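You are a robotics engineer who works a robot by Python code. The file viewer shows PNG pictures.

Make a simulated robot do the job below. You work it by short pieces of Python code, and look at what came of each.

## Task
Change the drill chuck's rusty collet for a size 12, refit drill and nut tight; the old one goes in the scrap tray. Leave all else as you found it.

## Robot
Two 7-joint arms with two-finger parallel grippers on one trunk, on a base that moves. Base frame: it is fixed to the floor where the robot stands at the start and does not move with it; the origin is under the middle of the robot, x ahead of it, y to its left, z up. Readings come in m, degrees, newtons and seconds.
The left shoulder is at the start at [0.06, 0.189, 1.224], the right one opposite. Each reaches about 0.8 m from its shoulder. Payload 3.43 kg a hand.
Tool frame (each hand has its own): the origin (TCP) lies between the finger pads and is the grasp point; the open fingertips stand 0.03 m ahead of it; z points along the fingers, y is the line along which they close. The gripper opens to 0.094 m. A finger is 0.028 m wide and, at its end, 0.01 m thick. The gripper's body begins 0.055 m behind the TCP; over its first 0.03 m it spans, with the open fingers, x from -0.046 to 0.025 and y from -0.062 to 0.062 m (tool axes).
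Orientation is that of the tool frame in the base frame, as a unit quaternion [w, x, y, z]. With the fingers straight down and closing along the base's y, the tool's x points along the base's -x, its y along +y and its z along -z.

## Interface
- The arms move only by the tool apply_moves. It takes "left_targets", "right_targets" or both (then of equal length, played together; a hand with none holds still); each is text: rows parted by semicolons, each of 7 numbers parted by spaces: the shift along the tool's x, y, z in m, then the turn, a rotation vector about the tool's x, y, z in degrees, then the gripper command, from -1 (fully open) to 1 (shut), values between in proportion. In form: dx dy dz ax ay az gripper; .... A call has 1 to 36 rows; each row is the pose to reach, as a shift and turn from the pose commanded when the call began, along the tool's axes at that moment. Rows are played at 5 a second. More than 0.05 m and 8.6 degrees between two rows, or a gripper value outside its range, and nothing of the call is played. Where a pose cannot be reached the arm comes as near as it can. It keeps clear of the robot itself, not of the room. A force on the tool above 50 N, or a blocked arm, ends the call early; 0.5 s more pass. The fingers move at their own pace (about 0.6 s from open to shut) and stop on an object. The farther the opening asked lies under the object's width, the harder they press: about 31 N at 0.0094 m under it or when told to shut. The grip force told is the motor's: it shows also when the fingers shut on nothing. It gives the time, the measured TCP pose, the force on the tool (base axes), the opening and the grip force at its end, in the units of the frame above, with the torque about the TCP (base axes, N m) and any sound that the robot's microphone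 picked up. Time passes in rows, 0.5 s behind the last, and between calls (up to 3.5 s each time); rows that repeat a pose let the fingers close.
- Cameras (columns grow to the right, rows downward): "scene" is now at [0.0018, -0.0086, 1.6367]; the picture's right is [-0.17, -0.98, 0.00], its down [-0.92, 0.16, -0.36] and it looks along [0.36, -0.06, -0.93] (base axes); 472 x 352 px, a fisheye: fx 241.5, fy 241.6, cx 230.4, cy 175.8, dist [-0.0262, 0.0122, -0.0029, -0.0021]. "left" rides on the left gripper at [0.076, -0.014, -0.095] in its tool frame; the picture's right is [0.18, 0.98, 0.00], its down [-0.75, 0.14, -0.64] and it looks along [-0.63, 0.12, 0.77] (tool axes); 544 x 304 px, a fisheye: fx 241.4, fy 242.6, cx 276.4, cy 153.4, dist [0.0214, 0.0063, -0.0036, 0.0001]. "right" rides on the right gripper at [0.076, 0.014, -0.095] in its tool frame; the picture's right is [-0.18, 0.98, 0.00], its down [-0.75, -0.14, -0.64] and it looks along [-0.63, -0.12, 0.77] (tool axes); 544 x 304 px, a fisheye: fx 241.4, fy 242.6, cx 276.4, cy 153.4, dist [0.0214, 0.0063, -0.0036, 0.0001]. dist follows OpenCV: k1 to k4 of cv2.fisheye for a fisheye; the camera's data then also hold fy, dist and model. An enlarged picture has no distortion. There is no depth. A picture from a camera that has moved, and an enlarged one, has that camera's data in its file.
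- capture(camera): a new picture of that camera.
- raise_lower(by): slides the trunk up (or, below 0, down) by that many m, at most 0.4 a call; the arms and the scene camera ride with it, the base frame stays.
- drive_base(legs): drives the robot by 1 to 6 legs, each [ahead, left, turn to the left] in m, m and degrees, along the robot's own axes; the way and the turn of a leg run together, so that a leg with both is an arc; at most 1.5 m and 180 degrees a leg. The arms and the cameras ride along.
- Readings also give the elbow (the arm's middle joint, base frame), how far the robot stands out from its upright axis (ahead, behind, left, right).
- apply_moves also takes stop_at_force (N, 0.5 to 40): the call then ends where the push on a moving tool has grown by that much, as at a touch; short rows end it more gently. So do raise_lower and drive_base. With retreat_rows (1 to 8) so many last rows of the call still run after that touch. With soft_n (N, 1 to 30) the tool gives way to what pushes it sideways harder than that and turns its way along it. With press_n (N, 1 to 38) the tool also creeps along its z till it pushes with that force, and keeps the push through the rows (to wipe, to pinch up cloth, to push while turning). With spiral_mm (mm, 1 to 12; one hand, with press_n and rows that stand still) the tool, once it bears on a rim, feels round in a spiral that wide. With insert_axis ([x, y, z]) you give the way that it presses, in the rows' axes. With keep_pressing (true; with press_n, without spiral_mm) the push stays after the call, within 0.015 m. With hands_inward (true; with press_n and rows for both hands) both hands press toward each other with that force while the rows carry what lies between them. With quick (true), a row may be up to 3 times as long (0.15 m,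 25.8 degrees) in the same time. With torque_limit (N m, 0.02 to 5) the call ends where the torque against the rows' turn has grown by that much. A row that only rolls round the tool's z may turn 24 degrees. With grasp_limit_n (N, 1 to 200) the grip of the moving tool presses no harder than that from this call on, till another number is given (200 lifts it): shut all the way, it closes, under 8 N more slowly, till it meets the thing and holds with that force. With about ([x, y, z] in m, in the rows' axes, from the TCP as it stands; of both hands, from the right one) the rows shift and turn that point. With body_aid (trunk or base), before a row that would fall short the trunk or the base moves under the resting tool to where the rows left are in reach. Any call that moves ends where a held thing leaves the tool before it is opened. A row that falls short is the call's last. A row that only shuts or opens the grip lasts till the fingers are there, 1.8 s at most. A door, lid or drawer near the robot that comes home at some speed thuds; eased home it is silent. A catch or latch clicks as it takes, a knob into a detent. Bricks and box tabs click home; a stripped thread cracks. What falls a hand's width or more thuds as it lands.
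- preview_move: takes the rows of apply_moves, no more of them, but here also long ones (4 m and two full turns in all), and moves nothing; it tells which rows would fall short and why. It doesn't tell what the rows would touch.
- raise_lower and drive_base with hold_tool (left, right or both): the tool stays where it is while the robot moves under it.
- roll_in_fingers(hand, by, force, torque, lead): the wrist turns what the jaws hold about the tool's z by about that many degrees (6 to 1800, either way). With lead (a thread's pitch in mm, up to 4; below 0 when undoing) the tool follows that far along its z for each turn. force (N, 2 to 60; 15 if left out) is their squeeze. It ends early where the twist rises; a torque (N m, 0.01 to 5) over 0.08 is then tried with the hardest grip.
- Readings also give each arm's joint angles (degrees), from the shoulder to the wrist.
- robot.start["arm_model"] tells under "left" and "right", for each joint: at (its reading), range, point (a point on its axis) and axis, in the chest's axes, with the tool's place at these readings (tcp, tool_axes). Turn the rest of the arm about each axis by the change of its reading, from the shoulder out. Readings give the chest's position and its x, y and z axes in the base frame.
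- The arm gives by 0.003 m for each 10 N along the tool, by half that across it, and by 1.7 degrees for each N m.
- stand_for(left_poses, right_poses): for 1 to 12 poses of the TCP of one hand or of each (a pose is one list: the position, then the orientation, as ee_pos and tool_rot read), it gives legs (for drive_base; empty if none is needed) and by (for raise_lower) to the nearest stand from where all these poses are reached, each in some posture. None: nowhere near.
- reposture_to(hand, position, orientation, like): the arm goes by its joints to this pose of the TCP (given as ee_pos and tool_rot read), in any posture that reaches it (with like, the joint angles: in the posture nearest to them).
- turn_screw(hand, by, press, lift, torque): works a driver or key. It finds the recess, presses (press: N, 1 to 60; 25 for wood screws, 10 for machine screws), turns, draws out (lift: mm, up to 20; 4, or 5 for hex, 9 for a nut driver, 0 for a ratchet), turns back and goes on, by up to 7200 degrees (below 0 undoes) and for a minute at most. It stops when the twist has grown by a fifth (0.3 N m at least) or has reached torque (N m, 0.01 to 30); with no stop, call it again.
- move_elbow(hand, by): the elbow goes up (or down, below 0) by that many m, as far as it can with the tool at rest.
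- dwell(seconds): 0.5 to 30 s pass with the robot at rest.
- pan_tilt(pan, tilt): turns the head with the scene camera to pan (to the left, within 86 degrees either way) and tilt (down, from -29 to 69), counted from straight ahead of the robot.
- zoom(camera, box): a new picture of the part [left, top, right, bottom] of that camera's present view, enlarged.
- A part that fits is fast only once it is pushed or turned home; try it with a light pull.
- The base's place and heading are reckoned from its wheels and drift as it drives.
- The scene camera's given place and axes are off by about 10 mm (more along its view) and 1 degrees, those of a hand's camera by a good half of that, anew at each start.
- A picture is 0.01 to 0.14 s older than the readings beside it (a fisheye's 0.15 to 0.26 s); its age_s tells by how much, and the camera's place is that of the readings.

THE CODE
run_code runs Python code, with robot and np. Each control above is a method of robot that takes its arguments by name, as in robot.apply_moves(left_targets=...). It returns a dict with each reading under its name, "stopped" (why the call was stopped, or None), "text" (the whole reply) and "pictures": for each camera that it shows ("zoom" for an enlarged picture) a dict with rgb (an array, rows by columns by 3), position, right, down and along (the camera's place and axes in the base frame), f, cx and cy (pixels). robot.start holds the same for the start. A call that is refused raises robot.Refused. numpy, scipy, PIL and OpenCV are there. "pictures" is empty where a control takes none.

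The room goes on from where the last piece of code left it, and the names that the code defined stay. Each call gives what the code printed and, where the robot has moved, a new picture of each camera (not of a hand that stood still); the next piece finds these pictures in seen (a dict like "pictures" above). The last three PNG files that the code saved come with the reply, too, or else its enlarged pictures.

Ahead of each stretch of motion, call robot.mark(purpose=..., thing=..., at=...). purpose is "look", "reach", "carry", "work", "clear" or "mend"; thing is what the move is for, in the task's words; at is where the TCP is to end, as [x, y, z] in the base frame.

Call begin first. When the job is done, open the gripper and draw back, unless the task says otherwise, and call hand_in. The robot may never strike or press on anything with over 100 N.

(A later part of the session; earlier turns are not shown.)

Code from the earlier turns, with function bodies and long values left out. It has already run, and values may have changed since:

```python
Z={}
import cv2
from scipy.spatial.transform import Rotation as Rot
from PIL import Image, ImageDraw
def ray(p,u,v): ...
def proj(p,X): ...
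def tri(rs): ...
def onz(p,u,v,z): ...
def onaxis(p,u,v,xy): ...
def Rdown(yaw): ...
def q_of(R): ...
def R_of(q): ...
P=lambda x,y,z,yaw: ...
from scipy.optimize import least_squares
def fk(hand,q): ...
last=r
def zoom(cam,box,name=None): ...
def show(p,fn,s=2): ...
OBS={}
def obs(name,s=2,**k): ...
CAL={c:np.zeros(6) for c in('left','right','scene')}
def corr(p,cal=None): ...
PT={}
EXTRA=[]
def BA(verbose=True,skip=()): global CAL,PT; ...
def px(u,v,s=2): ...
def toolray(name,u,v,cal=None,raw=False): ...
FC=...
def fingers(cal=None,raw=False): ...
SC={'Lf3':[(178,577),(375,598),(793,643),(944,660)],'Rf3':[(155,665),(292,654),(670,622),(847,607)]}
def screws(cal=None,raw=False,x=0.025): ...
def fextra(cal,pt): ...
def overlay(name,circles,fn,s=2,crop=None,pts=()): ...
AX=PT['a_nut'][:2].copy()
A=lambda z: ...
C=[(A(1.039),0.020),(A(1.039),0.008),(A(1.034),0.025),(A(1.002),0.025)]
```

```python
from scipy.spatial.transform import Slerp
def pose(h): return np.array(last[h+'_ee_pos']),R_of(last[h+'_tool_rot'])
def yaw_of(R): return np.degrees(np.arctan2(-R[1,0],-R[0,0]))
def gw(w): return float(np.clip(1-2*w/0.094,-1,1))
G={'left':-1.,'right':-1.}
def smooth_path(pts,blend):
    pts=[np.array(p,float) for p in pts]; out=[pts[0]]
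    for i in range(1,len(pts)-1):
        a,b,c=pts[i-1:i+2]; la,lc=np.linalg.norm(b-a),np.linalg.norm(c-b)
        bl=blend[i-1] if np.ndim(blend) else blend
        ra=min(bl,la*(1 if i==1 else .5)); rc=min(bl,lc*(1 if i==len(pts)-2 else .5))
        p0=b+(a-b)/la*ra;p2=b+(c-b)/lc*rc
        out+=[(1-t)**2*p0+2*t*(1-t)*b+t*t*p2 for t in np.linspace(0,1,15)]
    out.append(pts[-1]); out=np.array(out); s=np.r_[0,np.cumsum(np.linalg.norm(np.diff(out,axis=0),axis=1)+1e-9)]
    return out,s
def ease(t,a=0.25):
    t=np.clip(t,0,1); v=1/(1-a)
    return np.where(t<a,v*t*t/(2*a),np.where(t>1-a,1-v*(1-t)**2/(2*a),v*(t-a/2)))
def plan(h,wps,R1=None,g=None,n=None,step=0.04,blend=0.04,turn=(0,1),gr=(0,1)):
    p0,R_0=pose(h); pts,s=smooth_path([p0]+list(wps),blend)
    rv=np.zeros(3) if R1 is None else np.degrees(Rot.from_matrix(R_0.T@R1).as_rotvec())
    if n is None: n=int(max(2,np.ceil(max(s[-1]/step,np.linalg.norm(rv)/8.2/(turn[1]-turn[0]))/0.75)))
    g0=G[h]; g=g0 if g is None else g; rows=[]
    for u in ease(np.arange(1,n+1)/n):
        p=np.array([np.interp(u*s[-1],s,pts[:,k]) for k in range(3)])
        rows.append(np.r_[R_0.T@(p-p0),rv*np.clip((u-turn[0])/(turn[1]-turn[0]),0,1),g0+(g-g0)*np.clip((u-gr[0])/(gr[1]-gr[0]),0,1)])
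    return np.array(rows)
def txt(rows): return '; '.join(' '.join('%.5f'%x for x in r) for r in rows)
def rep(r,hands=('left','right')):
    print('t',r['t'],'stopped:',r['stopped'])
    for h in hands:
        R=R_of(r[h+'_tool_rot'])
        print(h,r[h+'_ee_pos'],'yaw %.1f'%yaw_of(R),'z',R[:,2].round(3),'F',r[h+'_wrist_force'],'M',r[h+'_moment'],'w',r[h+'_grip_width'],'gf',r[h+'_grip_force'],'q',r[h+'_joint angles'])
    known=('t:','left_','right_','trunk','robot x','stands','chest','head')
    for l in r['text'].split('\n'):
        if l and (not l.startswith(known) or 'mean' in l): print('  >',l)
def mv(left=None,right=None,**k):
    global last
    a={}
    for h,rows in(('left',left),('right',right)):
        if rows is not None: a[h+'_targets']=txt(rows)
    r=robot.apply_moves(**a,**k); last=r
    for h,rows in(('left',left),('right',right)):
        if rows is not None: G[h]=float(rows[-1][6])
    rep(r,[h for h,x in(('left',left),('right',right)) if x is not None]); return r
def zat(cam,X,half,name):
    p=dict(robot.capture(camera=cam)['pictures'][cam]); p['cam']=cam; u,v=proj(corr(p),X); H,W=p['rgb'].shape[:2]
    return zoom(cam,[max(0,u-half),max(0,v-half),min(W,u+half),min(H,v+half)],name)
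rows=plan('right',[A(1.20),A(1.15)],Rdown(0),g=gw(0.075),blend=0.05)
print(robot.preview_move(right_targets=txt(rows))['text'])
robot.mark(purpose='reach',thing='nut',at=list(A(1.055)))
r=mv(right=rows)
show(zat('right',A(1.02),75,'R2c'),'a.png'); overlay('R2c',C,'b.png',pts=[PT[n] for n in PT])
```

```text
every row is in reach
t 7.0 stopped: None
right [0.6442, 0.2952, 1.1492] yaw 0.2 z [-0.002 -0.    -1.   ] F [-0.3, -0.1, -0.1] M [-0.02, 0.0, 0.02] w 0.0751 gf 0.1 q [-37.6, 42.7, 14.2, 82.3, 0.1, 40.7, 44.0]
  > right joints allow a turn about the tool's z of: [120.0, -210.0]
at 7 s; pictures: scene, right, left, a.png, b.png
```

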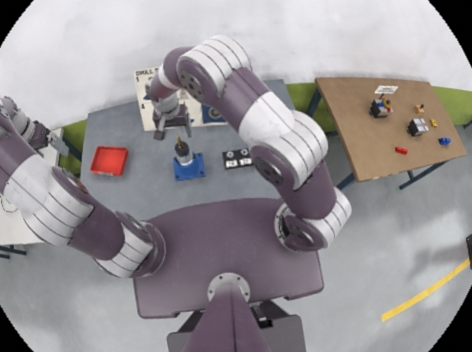

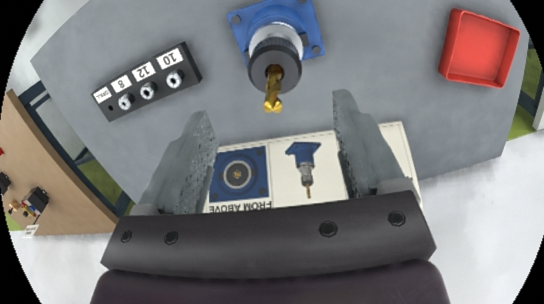

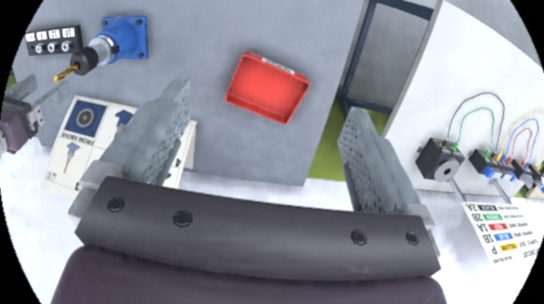

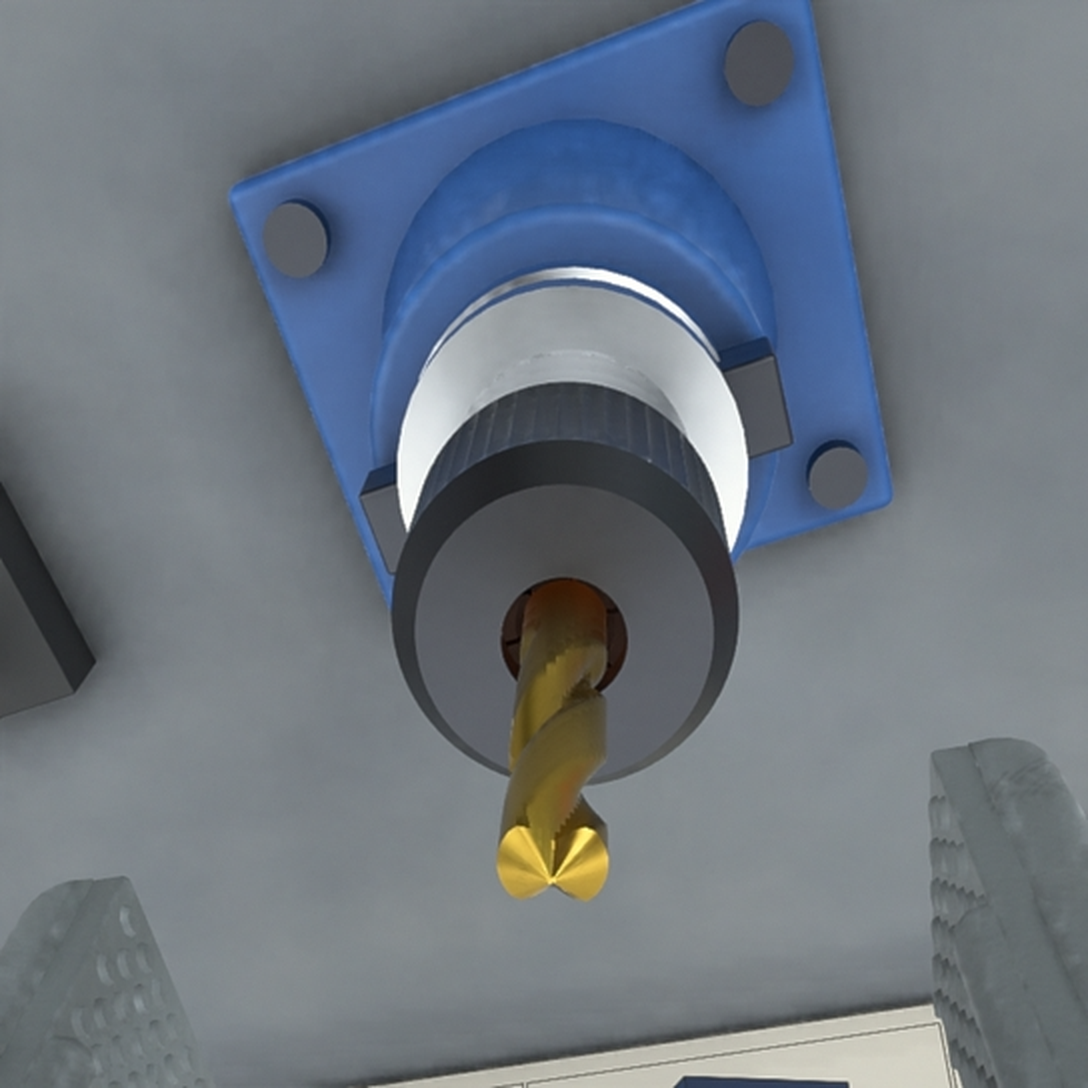

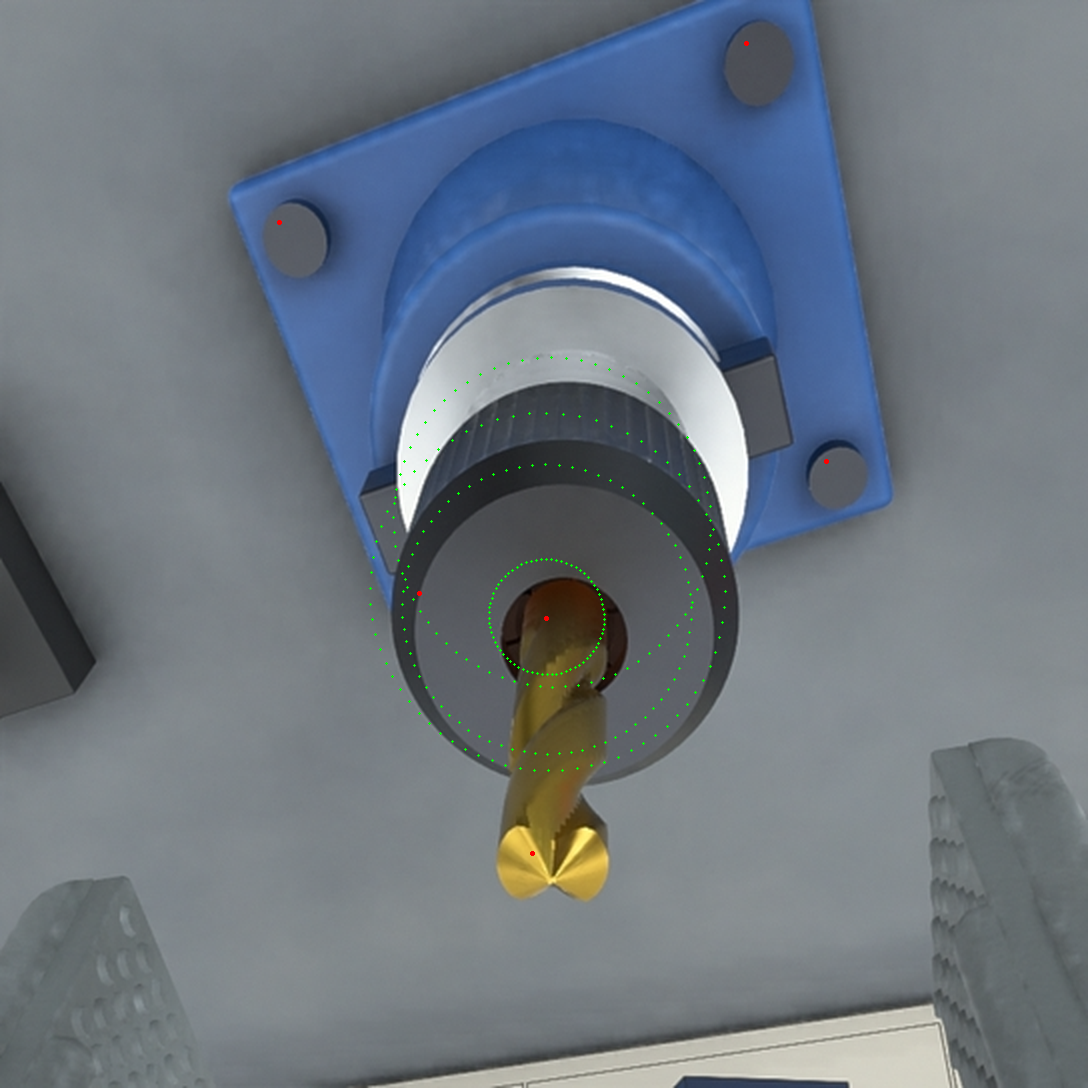

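```python
print(last['text'])
for n in ['R1c','R2c','L1c']:
    p=Z[n]; t,R=p['pose'][p['cam']]; print(n,R.T@(p['position']-t), p['position'])
def fkb(h,r,chest=None):
    t,R,_=fk(h,r[h+'_joint angles']); Cx=np.array(r['chest axes']).T
    return np.array(r['chest position'] if chest is None else chest)+Cx@t
print(fkb('right',last),fkb('left',last))
print(fk('right',[-42.5, 3.3, 14.2, 117.9, 0.0, 44.8, 42.5])[0],fk('right',last['right_joint angles'])[0])
print(seen['left']['position'],seen['scene']['position'],Z['S1r']['position'])
print(seen['left']['along'],Z['L1c']['along'],seen['scene']['along'],Z['S1r']['along'])
show(zoom('left',[0,20,150,170],'L2c'),'a.png')
show(zoom('scene',[140,100,225,185],'S2c'),'b.png')
show(zoom('right',[88,25,208,145],'R2r'),'c.png')
```

```text
t: 7.0
left_ee_pos: [0.5147, 0.6474, 1.3081]
left_tool_rot: [-0.001, -0.057, 0.998, -0.001]
left_wrist_force: [-0.1, -0.9, -0.3]
left_moment: [0.01, 0.0, 0.0]
left_grip_width: 0.094
left_grip_force: 0.1
left_joint angles: [43.9, 20.3, 2.7, 102.9, 0.0, 54.1, -43.9]
left_elbow: [0.3617, 0.4599, 1.6434]
right_ee_pos: [0.6442, 0.2952, 1.1492]
right_tool_rot: [-0.001, -0.002, 1.0, 0.0]
right_wrist_force: [-0.3, -0.1, -0.1]
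right_moment: [-0.02, 0.0, 0.02]
right_grip_width: 0.0751
right_grip_force: 0.1
right_joint angles: [-37.6, 42.7, 14.2, 82.3, 0.1, 40.7, 44.0]
right_elbow: [0.4957, 0.1531, 1.538]
right joints allow a turn about the tool's z of: [120.0, -210.0]
trunk travel left (down, up): [-0.935, 0.055]
robot x, y, heading: [0.2287, 0.151, 6.6]
stands out: [0.483, 0.258, 0.522, 0.279]
chest position: [0.2319, 0.1547, 1.3627]
chest axes: [[0.9932, 0.1165, -0.0013], [-0.1166, 0.9932, -0.0016], [0.0011, 0.0017, 1.0]]
head pan, tilt: [-9.9, 68.8]
R1c [ 0.0755  0.0135 -0.0946] [0.4309 0.2054 1.3847]
R2c [ 0.0758  0.0146 -0.0944] [0.5685 0.3095 1.2438]
L1c [ 0.0745 -0.0149 -0.0935] [0.4387 0.6227 1.4027]
[0.6438 0.2959 1.1501] [0.5153 0.6478 1.3087]
[ 0.2831  0.015  -0.0731] [ 0.4258  0.0926 -0.2119]
[0.4432 0.6254 1.401 ] [0.2337 0.1439 1.7761] [0.2288 0.1401 1.7761]
[ 0.6109  0.19   -0.7687] [ 0.6146  0.1906 -0.7654] [ 0.3607 -0.022  -0.9324] [ 0.3633 -0.02   -0.9315]
at 7 s; pictures: a.png, b.png, c.png
```

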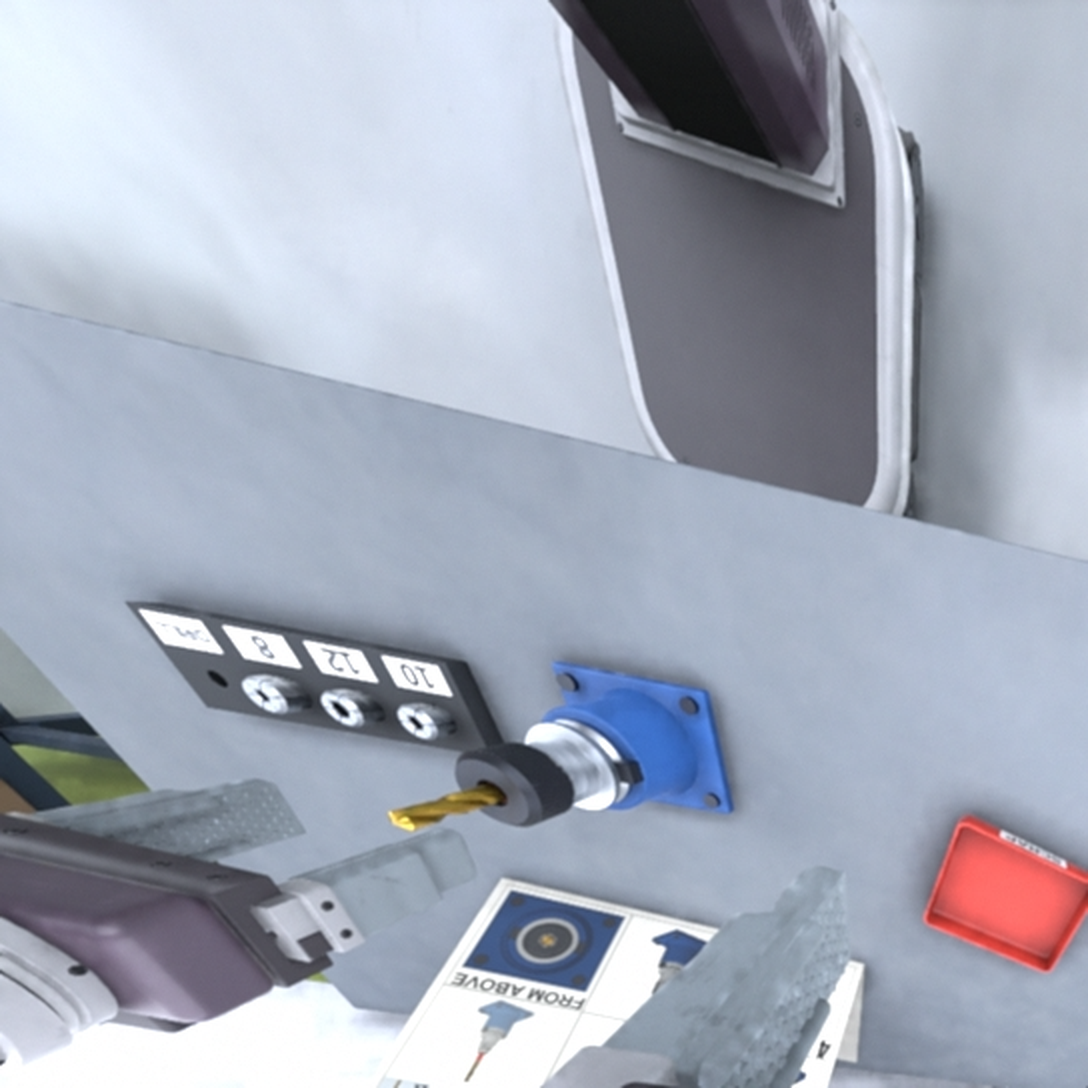

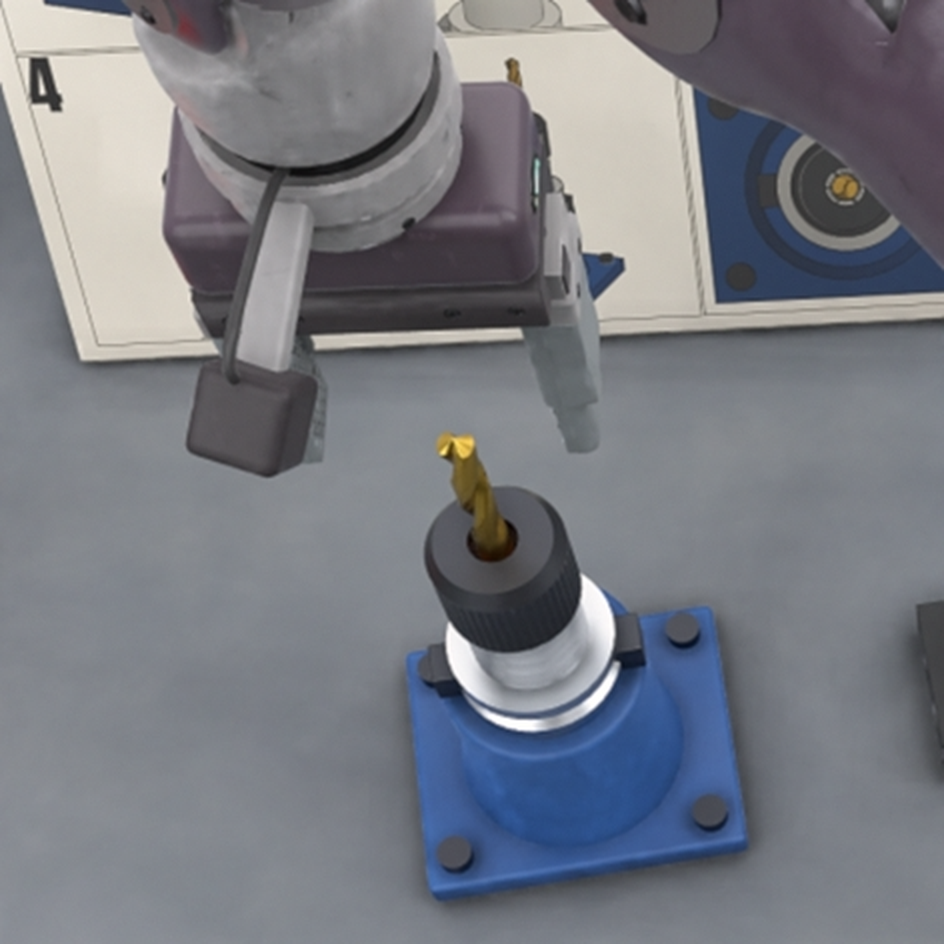

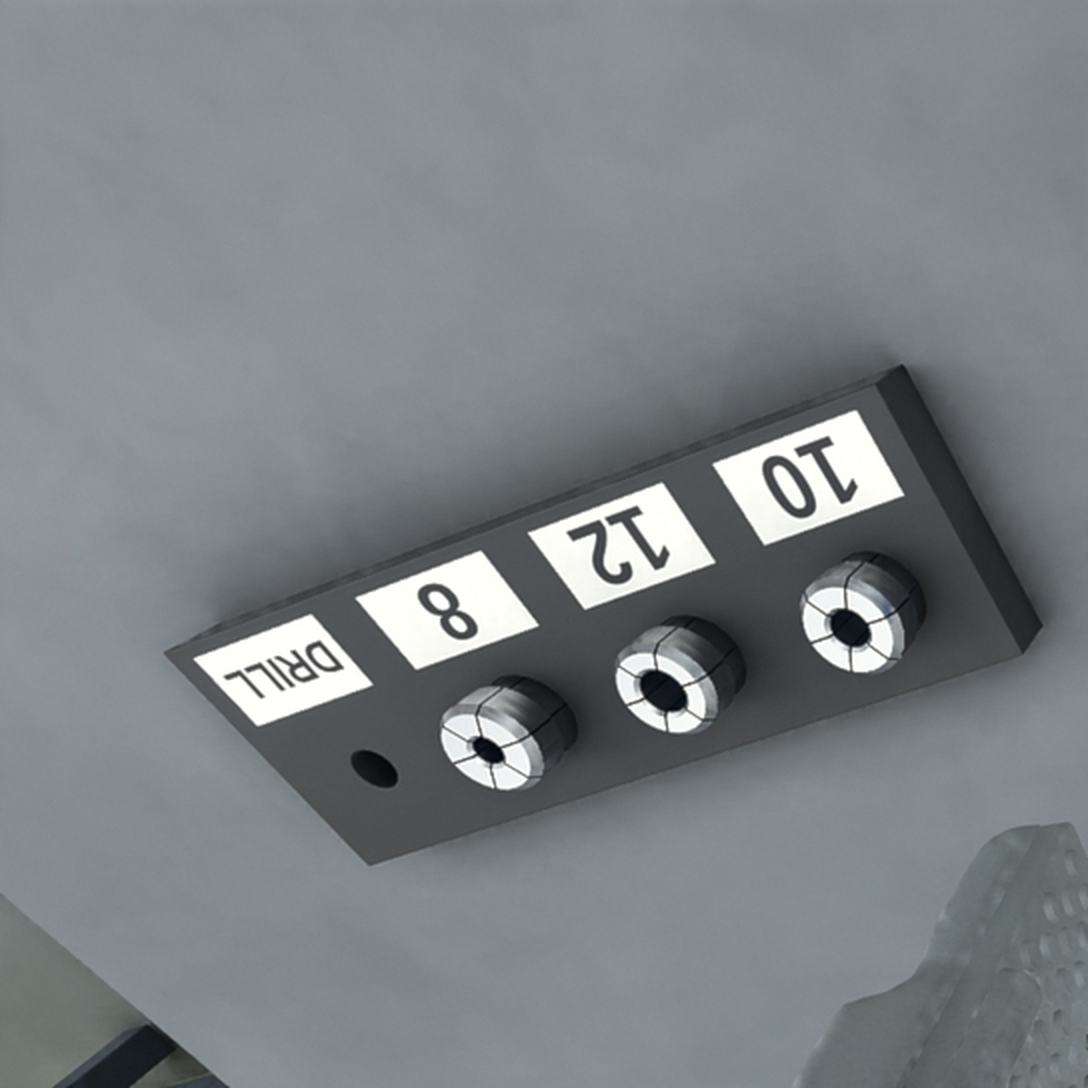

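```python
for n,a,b in [('bNR',(694,481),(568,681)),('bNL',(935,528),(687,705)),('bFL',(980,715),(712,800)),('tip',(356,759),(397,821))]:
    f=lambda p,uv:((np.array(px(*uv))-[p['cx'],p['cy']])/p['f'])
    print(n,f(Z['L1c'],a),f(Z['L2c'],b), 'pred if real',(proj(corr(Z['L2c']),PT[n if n!='tip' else 'a_tip'])+.5)*2-.5)
for n,a,b in [('bNL',(264,838),(455,853)),('bNR',(587,786),(710,811)),('bFR',(552,553),(683,628))]:
    print(n,f(Z['S1c'],a),f(Z['S2c'],b),'pred if real',(proj(corr(Z['S2c']),PT[n])+.5)*2-.5)
for n in ['R1c','R2c','L1c','L2c']:
    p=Z[n]; t,R=p['pose'][p['cam']]; print(n,R.T@(p['position']-t),(R.T@np.array([p['right'],p['down'],p['along']]).T).T.ravel())
```

```text
bNR [-0.9696 -0.7272] [-0.9619 -0.7266] pred if real [559.416  677.2741]
bNL [-0.7145 -0.6775] [-0.7141 -0.6766] pred if real [682.7201 701.066 ]
bFL [-0.6669 -0.4796] [-0.662  -0.4788] pred if real [706.0955 797.6659]
tip [-1.3274 -0.433 ] [-1.318 -0.435] pred if real [380.862  816.1281]
bNL [-0.2223  0.0055] [-0.2231  0.0045] pred if real [459.7212 859.475 ]
bNR [-0.1175 -0.0114] [-0.1185 -0.0128] pred if real [716.2549 817.2553]
bFR [-0.1289 -0.087 ] [-0.1295 -0.0878] pred if real [688.8998 633.8154]
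R1c [ 0.0755  0.0135 -0.0946] [-0.1846  0.9828  0.003  -0.7541 -0.1396 -0.6417 -0.6303 -0.1206  0.767 ]
R2c [ 0.0758  0.0146 -0.0944] [-0.1861  0.9826 -0.0016 -0.7521 -0.1434 -0.6432 -0.6322 -0.1186  0.7657]
L1c [ 0.0745 -0.0149 -0.0935] [ 0.1846  0.9828  0.0007 -0.7523  0.1416 -0.6435 -0.6325  0.1181  0.7654]
L2c [ 0.0737 -0.0139 -0.0927] [ 0.1873  0.9823 -0.0007 -0.7535  0.1433 -0.6416 -0.6302  0.1207  0.7671]
at 7 s; pictures: none, as the robot has not moved
```

```python
C0=np.array([0.230,0.1522,1.3628]); A0=Rot.from_euler('z',6.69,degrees=True).as_matrix()
def orth(M): U,_,V=np.linalg.svd(M); return U@V
def den(r,h):
    Ax=orth(np.array(r['chest axes']).T); c=np.array(r['chest position']); c0=C0+[0,0,0.055-r['trunk travel left (down, up)'][1]]
    if abs(c[2]-c0[2])<0.002: c0=np.r_[c0[:2],c[2]]
    t1=Ax.T@(np.array(r[h+'_ee_pos'])-c); R1=Ax.T@R_of(r[h+'_tool_rot'])
    t2,R2,_=fk(h,r[h+'_joint angles'])
    return c0+A0@(t1+t2)/2, A0@orth(R1+R2)
st1={'chest axes':[[0.9932, 0.1166, 0.0017], [-0.1166, 0.9932, 0.0003], [-0.0017, -0.0005, 1.0]],'chest position':[0.2272, 0.1513, 1.3628],'trunk travel left (down, up)':[-0.935,0.055],'left_ee_pos':[0.511, 0.6461, 1.3092],'left_tool_rot':[0.0, -0.058, 0.998, 0.0],'left_joint angles':[44.0, 20.3, 2.7, 102.9, 0.0, 54.1, -44.0],'right_ee_pos':[0.5076, 0.2007, 1.2903],'right_tool_rot':[0.001, -0.058, 0.998, 0.0],'right_joint angles':[-42.5, 3.3, 14.2, 117.9, 0.0, 44.8, 42.5]}
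ST={'L1':den(st1,'left'),'R1':den(st1,'right'),'R2':den(last,'right')}
print(ST['L1'][0],den(last,'left')[0],ST['R1'][0],ST['R2'][0])
NOM={'left':(np.array([0.0755,-0.014,-0.0946]),orth(np.array([[0.1846,0.9828,0],[-0.753,0.1415,-0.6425],[-0.6314,0.1186,0.766]]).T)),
     'right':(np.array([0.0755,0.014,-0.0946]),orth(np.array([[-0.1846,0.9828,0],[-0.753,-0.1415,-0.6425],[-0.6314,-0.1186,0.766]]).T))}
_p=Z['S1r']; SCN=(np.array(_p['position'])+[0.003,0.001,0],orth(np.array([_p['right'],_p['down'],_p['along']]).T))
DL={}
import re
def stn(name): return name[0]+'1' if name[1]=='f' else re.match(r'[LRS]\d+',name).group(0)
def toolpose(s,dl=None):
    d=(DL if dl is None else dl).get(s,np.zeros(6)); t,R=ST[s]; return t+d[:3],Rot.from_rotvec(d[3:]).as_matrix()@R
def mk(p,t,M):
    q=dict(p); q['position']=t; q['right'],q['down'],q['along']=M.T; return q
def camtool(name,cal=None):
    p=Z[name]; c=(cal or CAL)[p['cam']]; t,M=NOM[p['cam']]; return mk(p,t+M@c[:3],M@Rot.from_rotvec(c[3:]).as_matrix())
def cam(name,cal=None,dl=None):
    p=Z[name]; c=(cal or CAL)[p['cam']]
    if p['cam']=='scene':
        t,M=SCN; d=(DL if dl is None else dl).get(stn(name),np.zeros(6))
        return mk(p,t+M@c[:3]+d[:3]+[0,0,p['position'][2]-1.7761],Rot.from_rotvec(d[3:]).as_matrix()@M@Rot.from_rotvec(c[3:]).as_matrix())
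    t,M=NOM[p['cam']]; T,R=toolpose(stn(name),dl)
    return mk(p,T+R@(t+M@c[:3]),R@M@Rot.from_rotvec(c[3:]).as_matrix())
def toolray(name,u,v,cal=None,raw=False): return ray(camtool(name,cal),*px(u,v))
def BA(verbose=True,showpts=True):
    global CAL,PT,DL
    O=OBS; names=sorted({n for o in O.values() for n in o}); sts=sorted({stn(k) for k in O})
    x0=[CAL[c] for c in('left','right','scene')]+[DL.get(s,np.zeros(6)) for s in sts]
    for n in names:
        rs=[ray(cam(k),*o[n]) for k,o in O.items() if n in o]
        x0.append(PT[n] if n in PT else (tri(rs)[0] if len(rs)>1 else rs[0][0]+rs[0][1]*((1.0 if n[0]=='a' else 0.87)-rs[0][0][2])/rs[0][1][2]))
    x0=np.concatenate(x0); m=18+6*len(sts)
    def un(x): return dict(zip(('left','right','scene'),x[:18].reshape(3,6))),dict(zip(sts,x[18:m].reshape(-1,6))),dict(zip(names,x[m:].reshape(-1,3)))
    def res(x,det=False):
        cal,dl,pt=un(x); out=[]; D={}
        for k,o in O.items():
            p=cam(k,cal,dl); X=np.array([pt[n] for n in o])-p['position']; uv=np.array(list(o.values()))
            z=X@p['along']; e=(np.c_[X@p['right']/z*p['f']+p['cx'],X@p['down']/z*p['f']+p['cy']]-uv)*(z/p['f'])[:,None]
            D[k]=e; out.append((e/(0.0005 if p['cam']=='scene' else 0.0001+0.0007*z[:,None])).ravel())
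        for c in cal: out.append(cal[c]/(np.array([.007,.007,.012,.012,.012,.012])*(1 if c=='scene' else .6)))
        for s in dl: out.append(dl[s]/np.array([.0008]*3+[.002]*3))
        for g in 'lbc':
            z=np.array([pt[n][2] for n in names if n[0]==g]); out.append((z-z.mean())/0.0002)
        c1=(pt['bNL']+pt['bFR'])/2;c2=(pt['bNR']+pt['bFL'])/2; out.append((c1-c2)[:2]/0.0001)
        for n in names:
            if n[:2]=='a_': out.append((pt[n]-(c1+c2)/2)[:2]/0.0002)
        for f in EXTRA: out.append(f(cal,pt))
        return D if det else np.concatenate(out)
    s=least_squares(res,x0,x_scale=0.001); CAL,DL,PT=un(s.x)
    sd=np.sqrt(np.diag(np.linalg.inv(s.jac.T@s.jac))); sc_,sdl,sp=un(sd)
    if verbose:
        for k,e in res(s.x,True).items(): print(k,round(1000*np.sqrt((e**2).mean()),2),end='; ')
        print()
        for c in CAL: print(c,(CAL[c][:3]*1000).round(1),np.degrees(CAL[c][3:]).round(2))
        for s_ in sts:
            if s_[0]!='S': print(s_,toolpose(s_)[0],(DL[s_][:3]*1000).round(1),np.degrees(DL[s_][3:]).round(2))
        if showpts:
            for n in names:
                if n[0]!='l' or n=='lhole': print(n,PT[n],(sp[n]*1000).round(1))
def overlay(name,circles,fn,s=2,crop=None,pts=(),tool=False):
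    p=camtool(name) if tool else cam(name); im=Image.fromarray(p['rgb']); im=im.resize((im.width*s,im.height*s),Image.LANCZOS); d=ImageDraw.Draw(im)
    for c,r in circles:
        for a in np.linspace(0,2*np.pi,72,endpoint=False):
            u,v=(proj(p,np.array(c)+r*np.array([np.cos(a),np.sin(a),0]))+0.5)*s-0.5; d.ellipse([u-1,v-1,u+1,v+1],fill=(0,255,0))
    for X in pts:
        u,v=(proj(p,X)+0.5)*s-0.5; d.ellipse([u-2,v-2,u+2,v+2],fill=(255,0,0))
    if crop: im=im.crop([c*s//2 for c in crop])
    im.save(fn)
def zat(c,X,half,name):
    if c!='scene': ST.setdefault(stn(name),den(last,c))
    p=dict(robot.capture(camera=c)['pictures'][c]); p['cam']=c; Z[name]=p; u,v=proj(cam(name),X); H,W=p['rgb'].shape[:2]
    return zoom(c,[max(0,u-half),max(0,v-half),min(W,u+half),min(H,v+half)],name)
obs('R2c',bNR=(294,240),bNL=(759,64),bFL=(838,478),a_tip=(552,882),a_nut=(564,638))
obs('R2r',c10=(850,628),c12=(663,690),c8=(488,749),lhole=(374,769),l10NR=(712,462),l10NL=(858,410),l10FL=(905,495),l10FR=(765,546),l12NR=(528,533),l12NL=(664,482),l12FL=(716,562),l12FR=(586,610),l8NR=(356,597),l8NL=(481,550),l8FL=(539,626),l8FR=(416,670),lDNR=(193,658),lDNL=(312,614),lDFL=(374,685),lDFR=(258,726))
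obs('S2c',bNL=(455,853),bNR=(710,811),bFR=(683,628),a_tip=(455,437),a_nut=(492,539))
BA(); print(fingers().reshape(4,6)); print(toolpose('R2'))
AX=(PT['a_nut'][:2]+PT['a_tip'][:2])/2; zt=PT['a_nut'][2]
C=[(A(zt),0.021),(A(zt),0.009),(A(zt-.004),0.025),(A(zt-.037),0.025)]
overlay('R2c',C,'b.png',pts=[PT[n] for n in PT])
o,d=toolray('Rf3',520,572); print('body edge',o+d*(0.025-o[0])/d[0],o+d*(-0.055-o[2])/d[2])
```

```text
[0.5134 0.6464 1.3092] [0.5132 0.6452 1.3096] [0.5099 0.2008 1.2897] [0.6424 0.2934 1.1503]
L1c 0.25; R1c 0.15; R1r 0.22; S1r 0.21; S1c 0.21; L1r 0.32; R2c 0.17; R2r 0.18; S2c 0.2; 
left [4.9 1.7 5.5] [-0.3  -0.2  -0.26]
right [ 3.9 -0.9  0.4] [ 0.27 -0.18 -0.98]
scene [ -1.8  -1.5 -10. ] [ 0.11  0.12 -0.69]
L1 [0.5137 0.6461 1.3094] [ 0.3 -0.3  0.2] [0.03 0.01 0.02]
R1 [0.5097 0.2006 1.29  ] [-0.1 -0.3  0.2] [-0.07 -0.01  0.03]
R2 [0.6421 0.294  1.1499] [-0.2  0.5 -0.4] [-0.09  0.05 -0.04]
a_nut [0.6426 0.2944 1.0383] [0.9 0.6 1.4]
a_tip [0.6429 0.2943 1.1057] [0.8 0.6 1.3]
bFL [0.6775 0.3516 0.8675] [0.9 0.7 1.7]
bFR [0.6913 0.2484 0.8675] [1.  0.8 1.7]
bNL [0.5943 0.3404 0.8675] [0.8 0.6 1.7]
bNR [0.6081 0.2371 0.8675] [0.9 0.7 1.7]
c10 [0.6749 0.1169 0.8922] [1.2 1.  1.7]
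c12 [0.6827 0.0576 0.8921] [1.3 1.2 1.7]
c8 [ 0.6907 -0.0019  0.8922] [1.4 1.3 1.7]
lhole [ 0.6989 -0.0612  0.8689] [1.5 1.5 1.8]
[[ 0.0141 -0.047   0.0299 -0.0134 -0.047   0.0302]
 [ 0.0139  0.047   0.0297 -0.0128  0.047   0.0297]
 [ 0.0139 -0.047   0.0301 -0.0125 -0.047   0.03  ]
 [ 0.0141  0.047   0.0301 -0.014   0.047   0.0305]]
(array([0.6421, 0.294 , 1.1499]), array([[-1.    , -0.0032, -0.0007],
       [-0.0032,  1.    ,  0.0009],
       [ 0.0007,  0.0009, -1.    ]]))
body edge [ 0.025   0.0048 -0.0545] [ 0.0256  0.005  -0.055 ]
at 7 s; pictures: b.png
```

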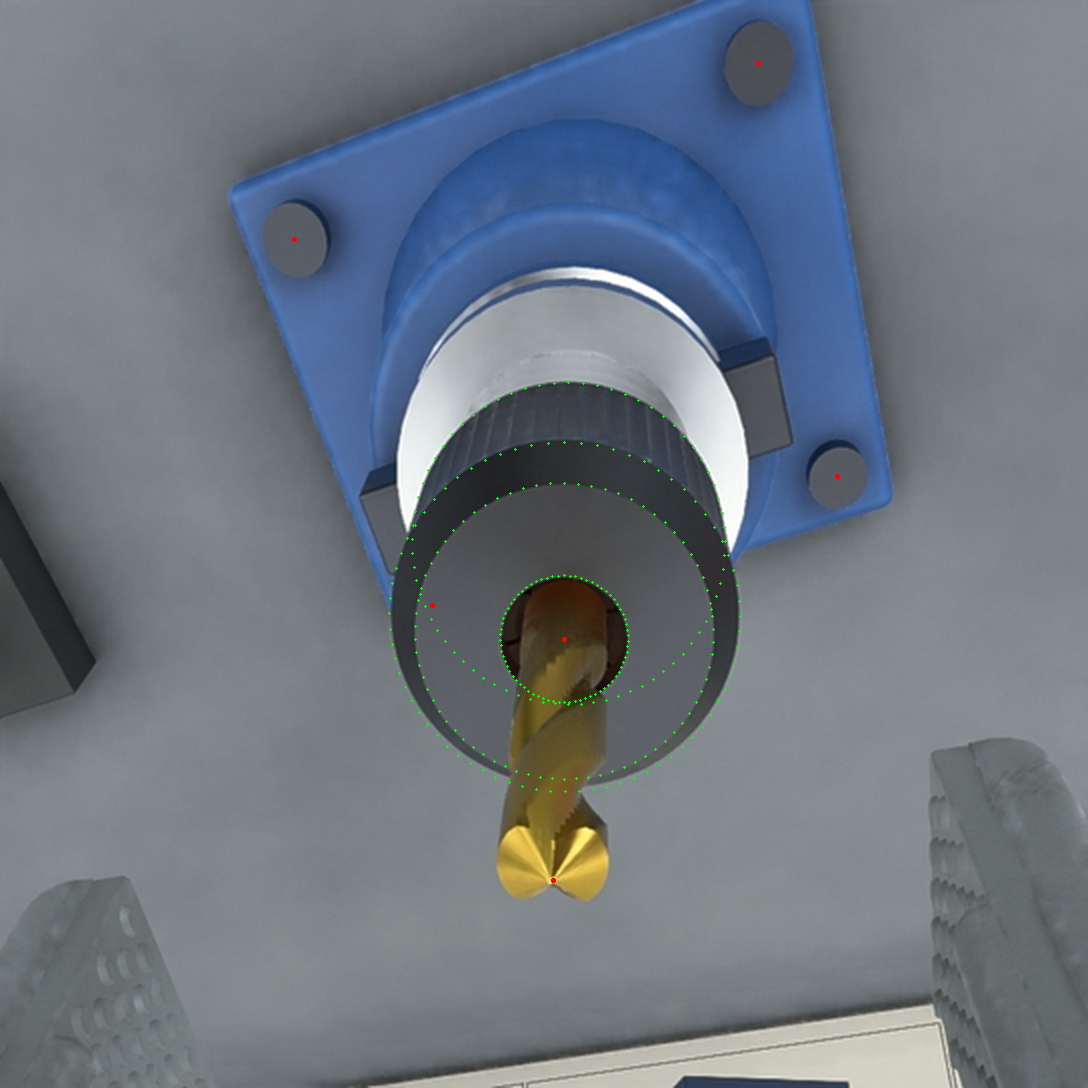

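```python
CMD={'right':toolpose('R2'),'left':toolpose('L1')}
def pose(h): return CMD[h]
def rep(r,hands=('left','right')):
    print('t',r['t'],'stopped:',r['stopped'],'trunk',r['trunk travel left (down, up)'])
    for h in hands:
        t,R=den(r,h)
        print(h,t,'cmd',CMD[h][0],'yaw %.1f'%yaw_of(R),'z',R[:,2].round(3),'F',r[h+'_wrist_force'],'M',r[h+'_moment'],'w',r[h+'_grip_width'],'gf',r[h+'_grip_force'],'q',r[h+'_joint angles'])
    known=('t:','left_','right_','trunk','robot x','stands','chest','head')
    for l in r['text'].split('\n'):
        if l and (not l.startswith(known) or 'mean' in l): print('  >',l)
def mv(left=None,right=None,**k):
    global last
    a={}; H=[(h,np.array(x,float)) for h,x in(('left',left),('right',right)) if x is not None]
    for h,rows in H: a[h+'_targets']=txt(rows)
    r=robot.apply_moves(**a,**k); last=r
    for h,rows in H:
        G[h]=float(rows[-1][6]); t,R=CMD[h]
        if r['stopped'] or 'press_n' in k or 'soft_n' in k: CMD[h]=den(r,h)
        else: CMD[h]=(t+R@rows[-1][:3],R@Rot.from_rotvec(np.radians(rows[-1][3:6])).as_matrix())
    rep(r,[h for h,_ in H]); return r
def then_grip(rows,g,n=1):
    e=rows[-1].copy(); e[6]=g; return np.vstack([rows]+[e]*n)
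rows=then_grip(plan('right',[A(1.0538)],Rdown(0),g=gw(0.064),n=7),1,2)
robot.mark(purpose='reach',thing='nut',at=list(A(1.0538)))
r=mv(right=rows)
zat('right',A(1.03),90,'R3c'); overlay('R3c',C,'a.png',pts=[PT[n] for n in PT])
show(zoom('left',[10,30,110,130],'L3c'),'b.png')
```

```text
t 9.4 stopped: None trunk [-0.935, 0.055]
right [0.6429 0.2955 1.0548] cmd [0.6427 0.2943 1.0538] yaw -0.3 z [-0.  0. -1.] F [0.3, 1.7, 0.8] M [0.03, 0.03, -0.13] w 0.0491 gf 31.0 q [-37.7, 54.6, 17.5, 76.1, 0.1, 31.8, 44.6]
  > left_mean force: [0.39, -0.2, -0.16]
  > right_mean force: [-0.4, 2.12, 0.53]
  > right joints allow a turn about the tool's z of: [120.0, -210.0]
at 9 s; pictures: scene, right, a.png, b.png
```

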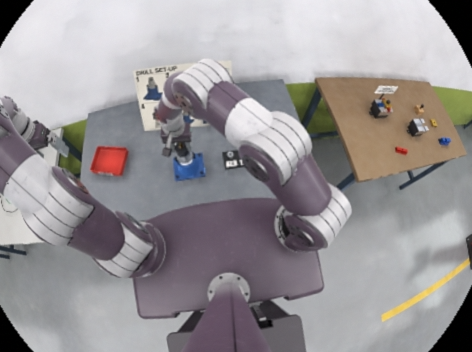

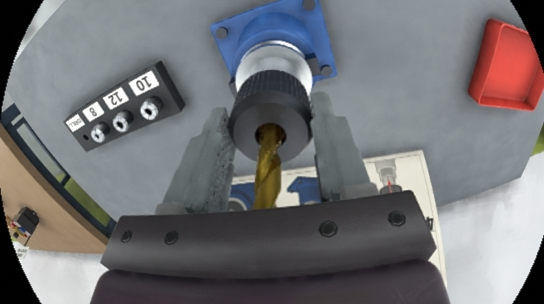

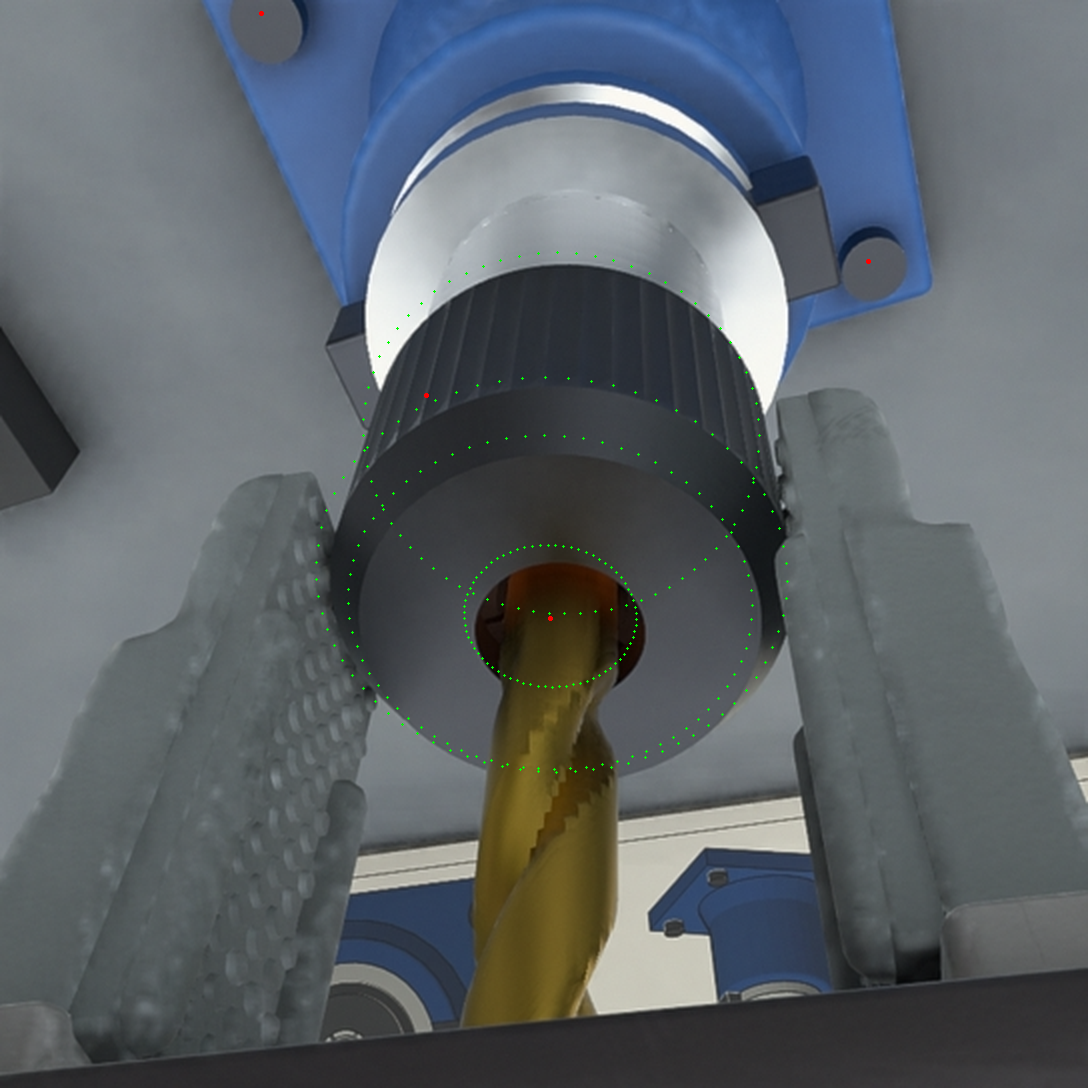

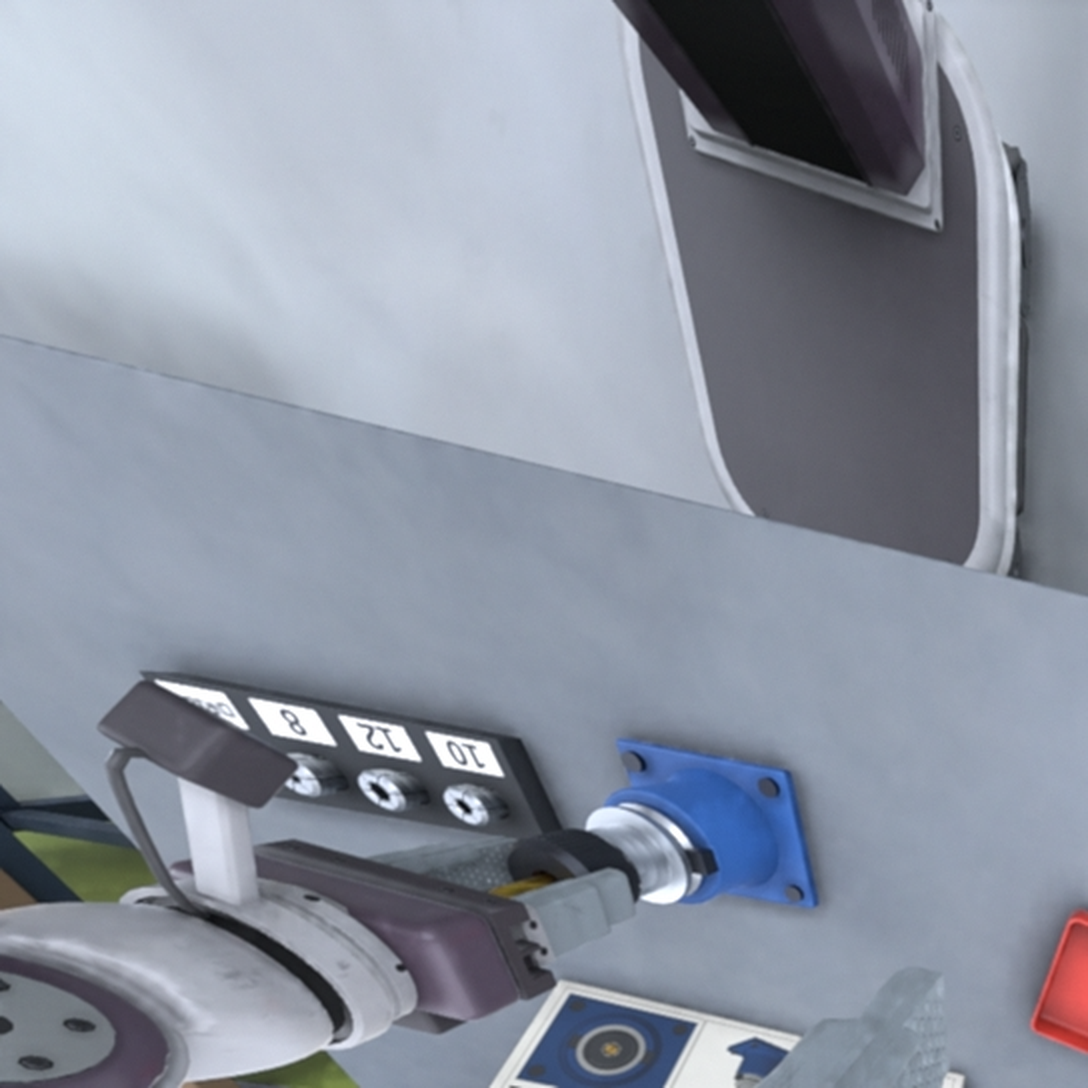

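```python
from scipy.ndimage import map_coordinates, gaussian_filter
def edgepts(p,c,r,angs=None,w=8,pol=0,mn=3):
    g=gaussian_filter(p['rgb'].astype(float),(0.8,0.8,0)); out=[]
    for a in (np.arange(0,360,5) if angs is None else angs):
        e=np.array([np.cos(np.radians(a)),np.sin(np.radians(a)),0]); t=np.array([-e[1],e[0],0])
        u=proj(p,c+r*e); tv=proj(p,c+r*e+1e-4*t)-u; n=np.array([tv[1],-tv[0]]); n/=np.linalg.norm(n)
        if n@(proj(p,c+(r+1e-4)*e)-u)<0: n=-n
        s=np.arange(-w,w+.01,.25); P=u+s[:,None]*n
        pr=np.array([map_coordinates(g[...,k],[P[:,1],P[:,0]],order=3,prefilter=False) for k in range(3)])
        d=np.gradient(pr,axis=1)*4; sc_=np.linalg.norm(d,axis=0) if pol==0 else pol*d.sum(0)/1.73
        i=np.argmax(sc_)
        if sc_[i]>mn and 0<i<len(s)-1: out.append(P[i])
    return np.array(out)
def fitcircle(p,uv,c0,r,free='xyz'):
    rs=np.array([ray(p,*q)[1] for q in uv]); o=p['position']
    def un(x):
        c=np.array(c0,float).copy(); rr=r
        for k,v in zip(free,x):
            if k=='r': rr=r+v
            else: c['xyz'.index(k)]+=v
        return c,rr
    def f(x):
        c,rr=un(x); X=o+rs*((c[2]-o[2])/rs[:,2])[:,None]; return np.linalg.norm((X-c)[:,:2],axis=1)-rr
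    s=least_squares(f,np.zeros(len(free)),loss='cauchy',f_scale=0.0002,x_scale=0.001)
    return un(s.x)+(round(float(np.median(abs(s.fun)))*1000,3),len(uv))
def autolabels(name,win=5):
    p=cam(name); g=cv2.cvtColor(p['rgb'],cv2.COLOR_RGB2GRAY).astype(np.float32); H=g.shape[0]; o={}; D=[]
    for n in PT:
        if n[0]=='l' and n!='lhole':
            u=proj(p,PT[n])
            if (u>12).all() and (u<H-12).all():
                v=cv2.cornerSubPix(g,np.array([[u]],np.float32),(8,8),(-1,-1),(3,50,0.01))
                v=cv2.cornerSubPix(g,v,(win,win),(-1,-1),(3,50,0.01))[0,0]
                if np.linalg.norm(v-u)>1e-3: o[n]=tuple(map(float,v)); D.append(v-u)
    D=np.array(D); med=np.median(D,0); o={n:v for (n,v),d in zip(o.items(),D) if np.linalg.norm(d-med)<2.5}
    print(name,'labels',len(o),'of',len(D),'shift',med); OBS.setdefault(name,{}).update(o)
p=camtool('R3c'); c=np.array([-0.001,0,0.0155])
for i in range(2):
    uv=edgepts(p,c,0.021,np.arange(-130,131,4),w=6,pol=-1); f=fitcircle(p,uv,c,0.021); c=f[0]
print('nut top in tool',f)
uv=edgepts(p,c,0.009,np.arange(-130,131,4),w=4,pol=1); print(fitcircle(p,uv,c,0.009,'xyr'))
OBS['R3c']={'a_nut':tuple(proj(p,c))}; obs('R3c',bFL=(874,270))
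zat('right',PT['c12'],68,'R3r'); autolabels('R3r'); BA()
overlay('R3r',[],'a.png',pts=[PT[n] for n in PT])
```

```text
nut top in tool (array([-0.0015, -0.0004,  0.0157]), 0.021, 0.005, 40)
(array([-0.0015, -0.0004,  0.0157]), np.float64(0.00891490388603402), 0.014, 65)
R3r labels 16 of 16 shift [2.0503 3.8623]
L1c 0.29; R1c 0.15; R1r 0.19; S1r 0.22; S1c 0.21; L1r 0.34; R2c 0.16; R2r 0.17; S2c 0.19; R3c 0.15; R3r 0.13; 
left [4.8 1.7 5.5] [-0.3  -0.16 -0.32]
right [ 3.8 -1.   0.3] [ 0.22 -0.16 -1.  ]
scene [-1.4 -1.6 -9.8] [ 0.16  0.07 -0.76]
L1 [0.5139 0.646  1.3094] [ 0.6 -0.4  0.2] [0.01 0.02 0.03]
R1 [0.51   0.2007 1.2903] [ 0.2 -0.1  0.5] [-0.05 -0.03  0.07]
R2 [0.6425 0.2943 1.1503] [0.2 0.9 0. ] [-0.09  0.06  0.01]
R3 [0.642  0.2951 1.054 ] [-0.9 -0.3 -0.7] [-0.01  0.   -0.09]
a_nut [0.6431 0.2947 1.0389] [0.7 0.5 1.2]
a_tip [0.6433 0.2946 1.1062] [0.7 0.5 1.2]
bFL [0.6779 0.352  0.8685] [0.8 0.5 1.5]
bFR [0.6919 0.2488 0.8685] [0.9 0.6 1.5]
bNL [0.5947 0.3406 0.8684] [0.7 0.5 1.5]
bNR [0.6086 0.2375 0.8684] [0.8 0.6 1.5]
c10 [0.6756 0.1174 0.8929] [1.  0.9 1.5]
c12 [0.6835 0.0581 0.8929] [1.1 1.  1.5]
c8 [ 0.6915 -0.0014  0.8929] [1.2 1.1 1.5]
lhole [ 0.6999 -0.0606  0.8697] [1.3 1.3 1.6]
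at 9 s; pictures: a.png
```

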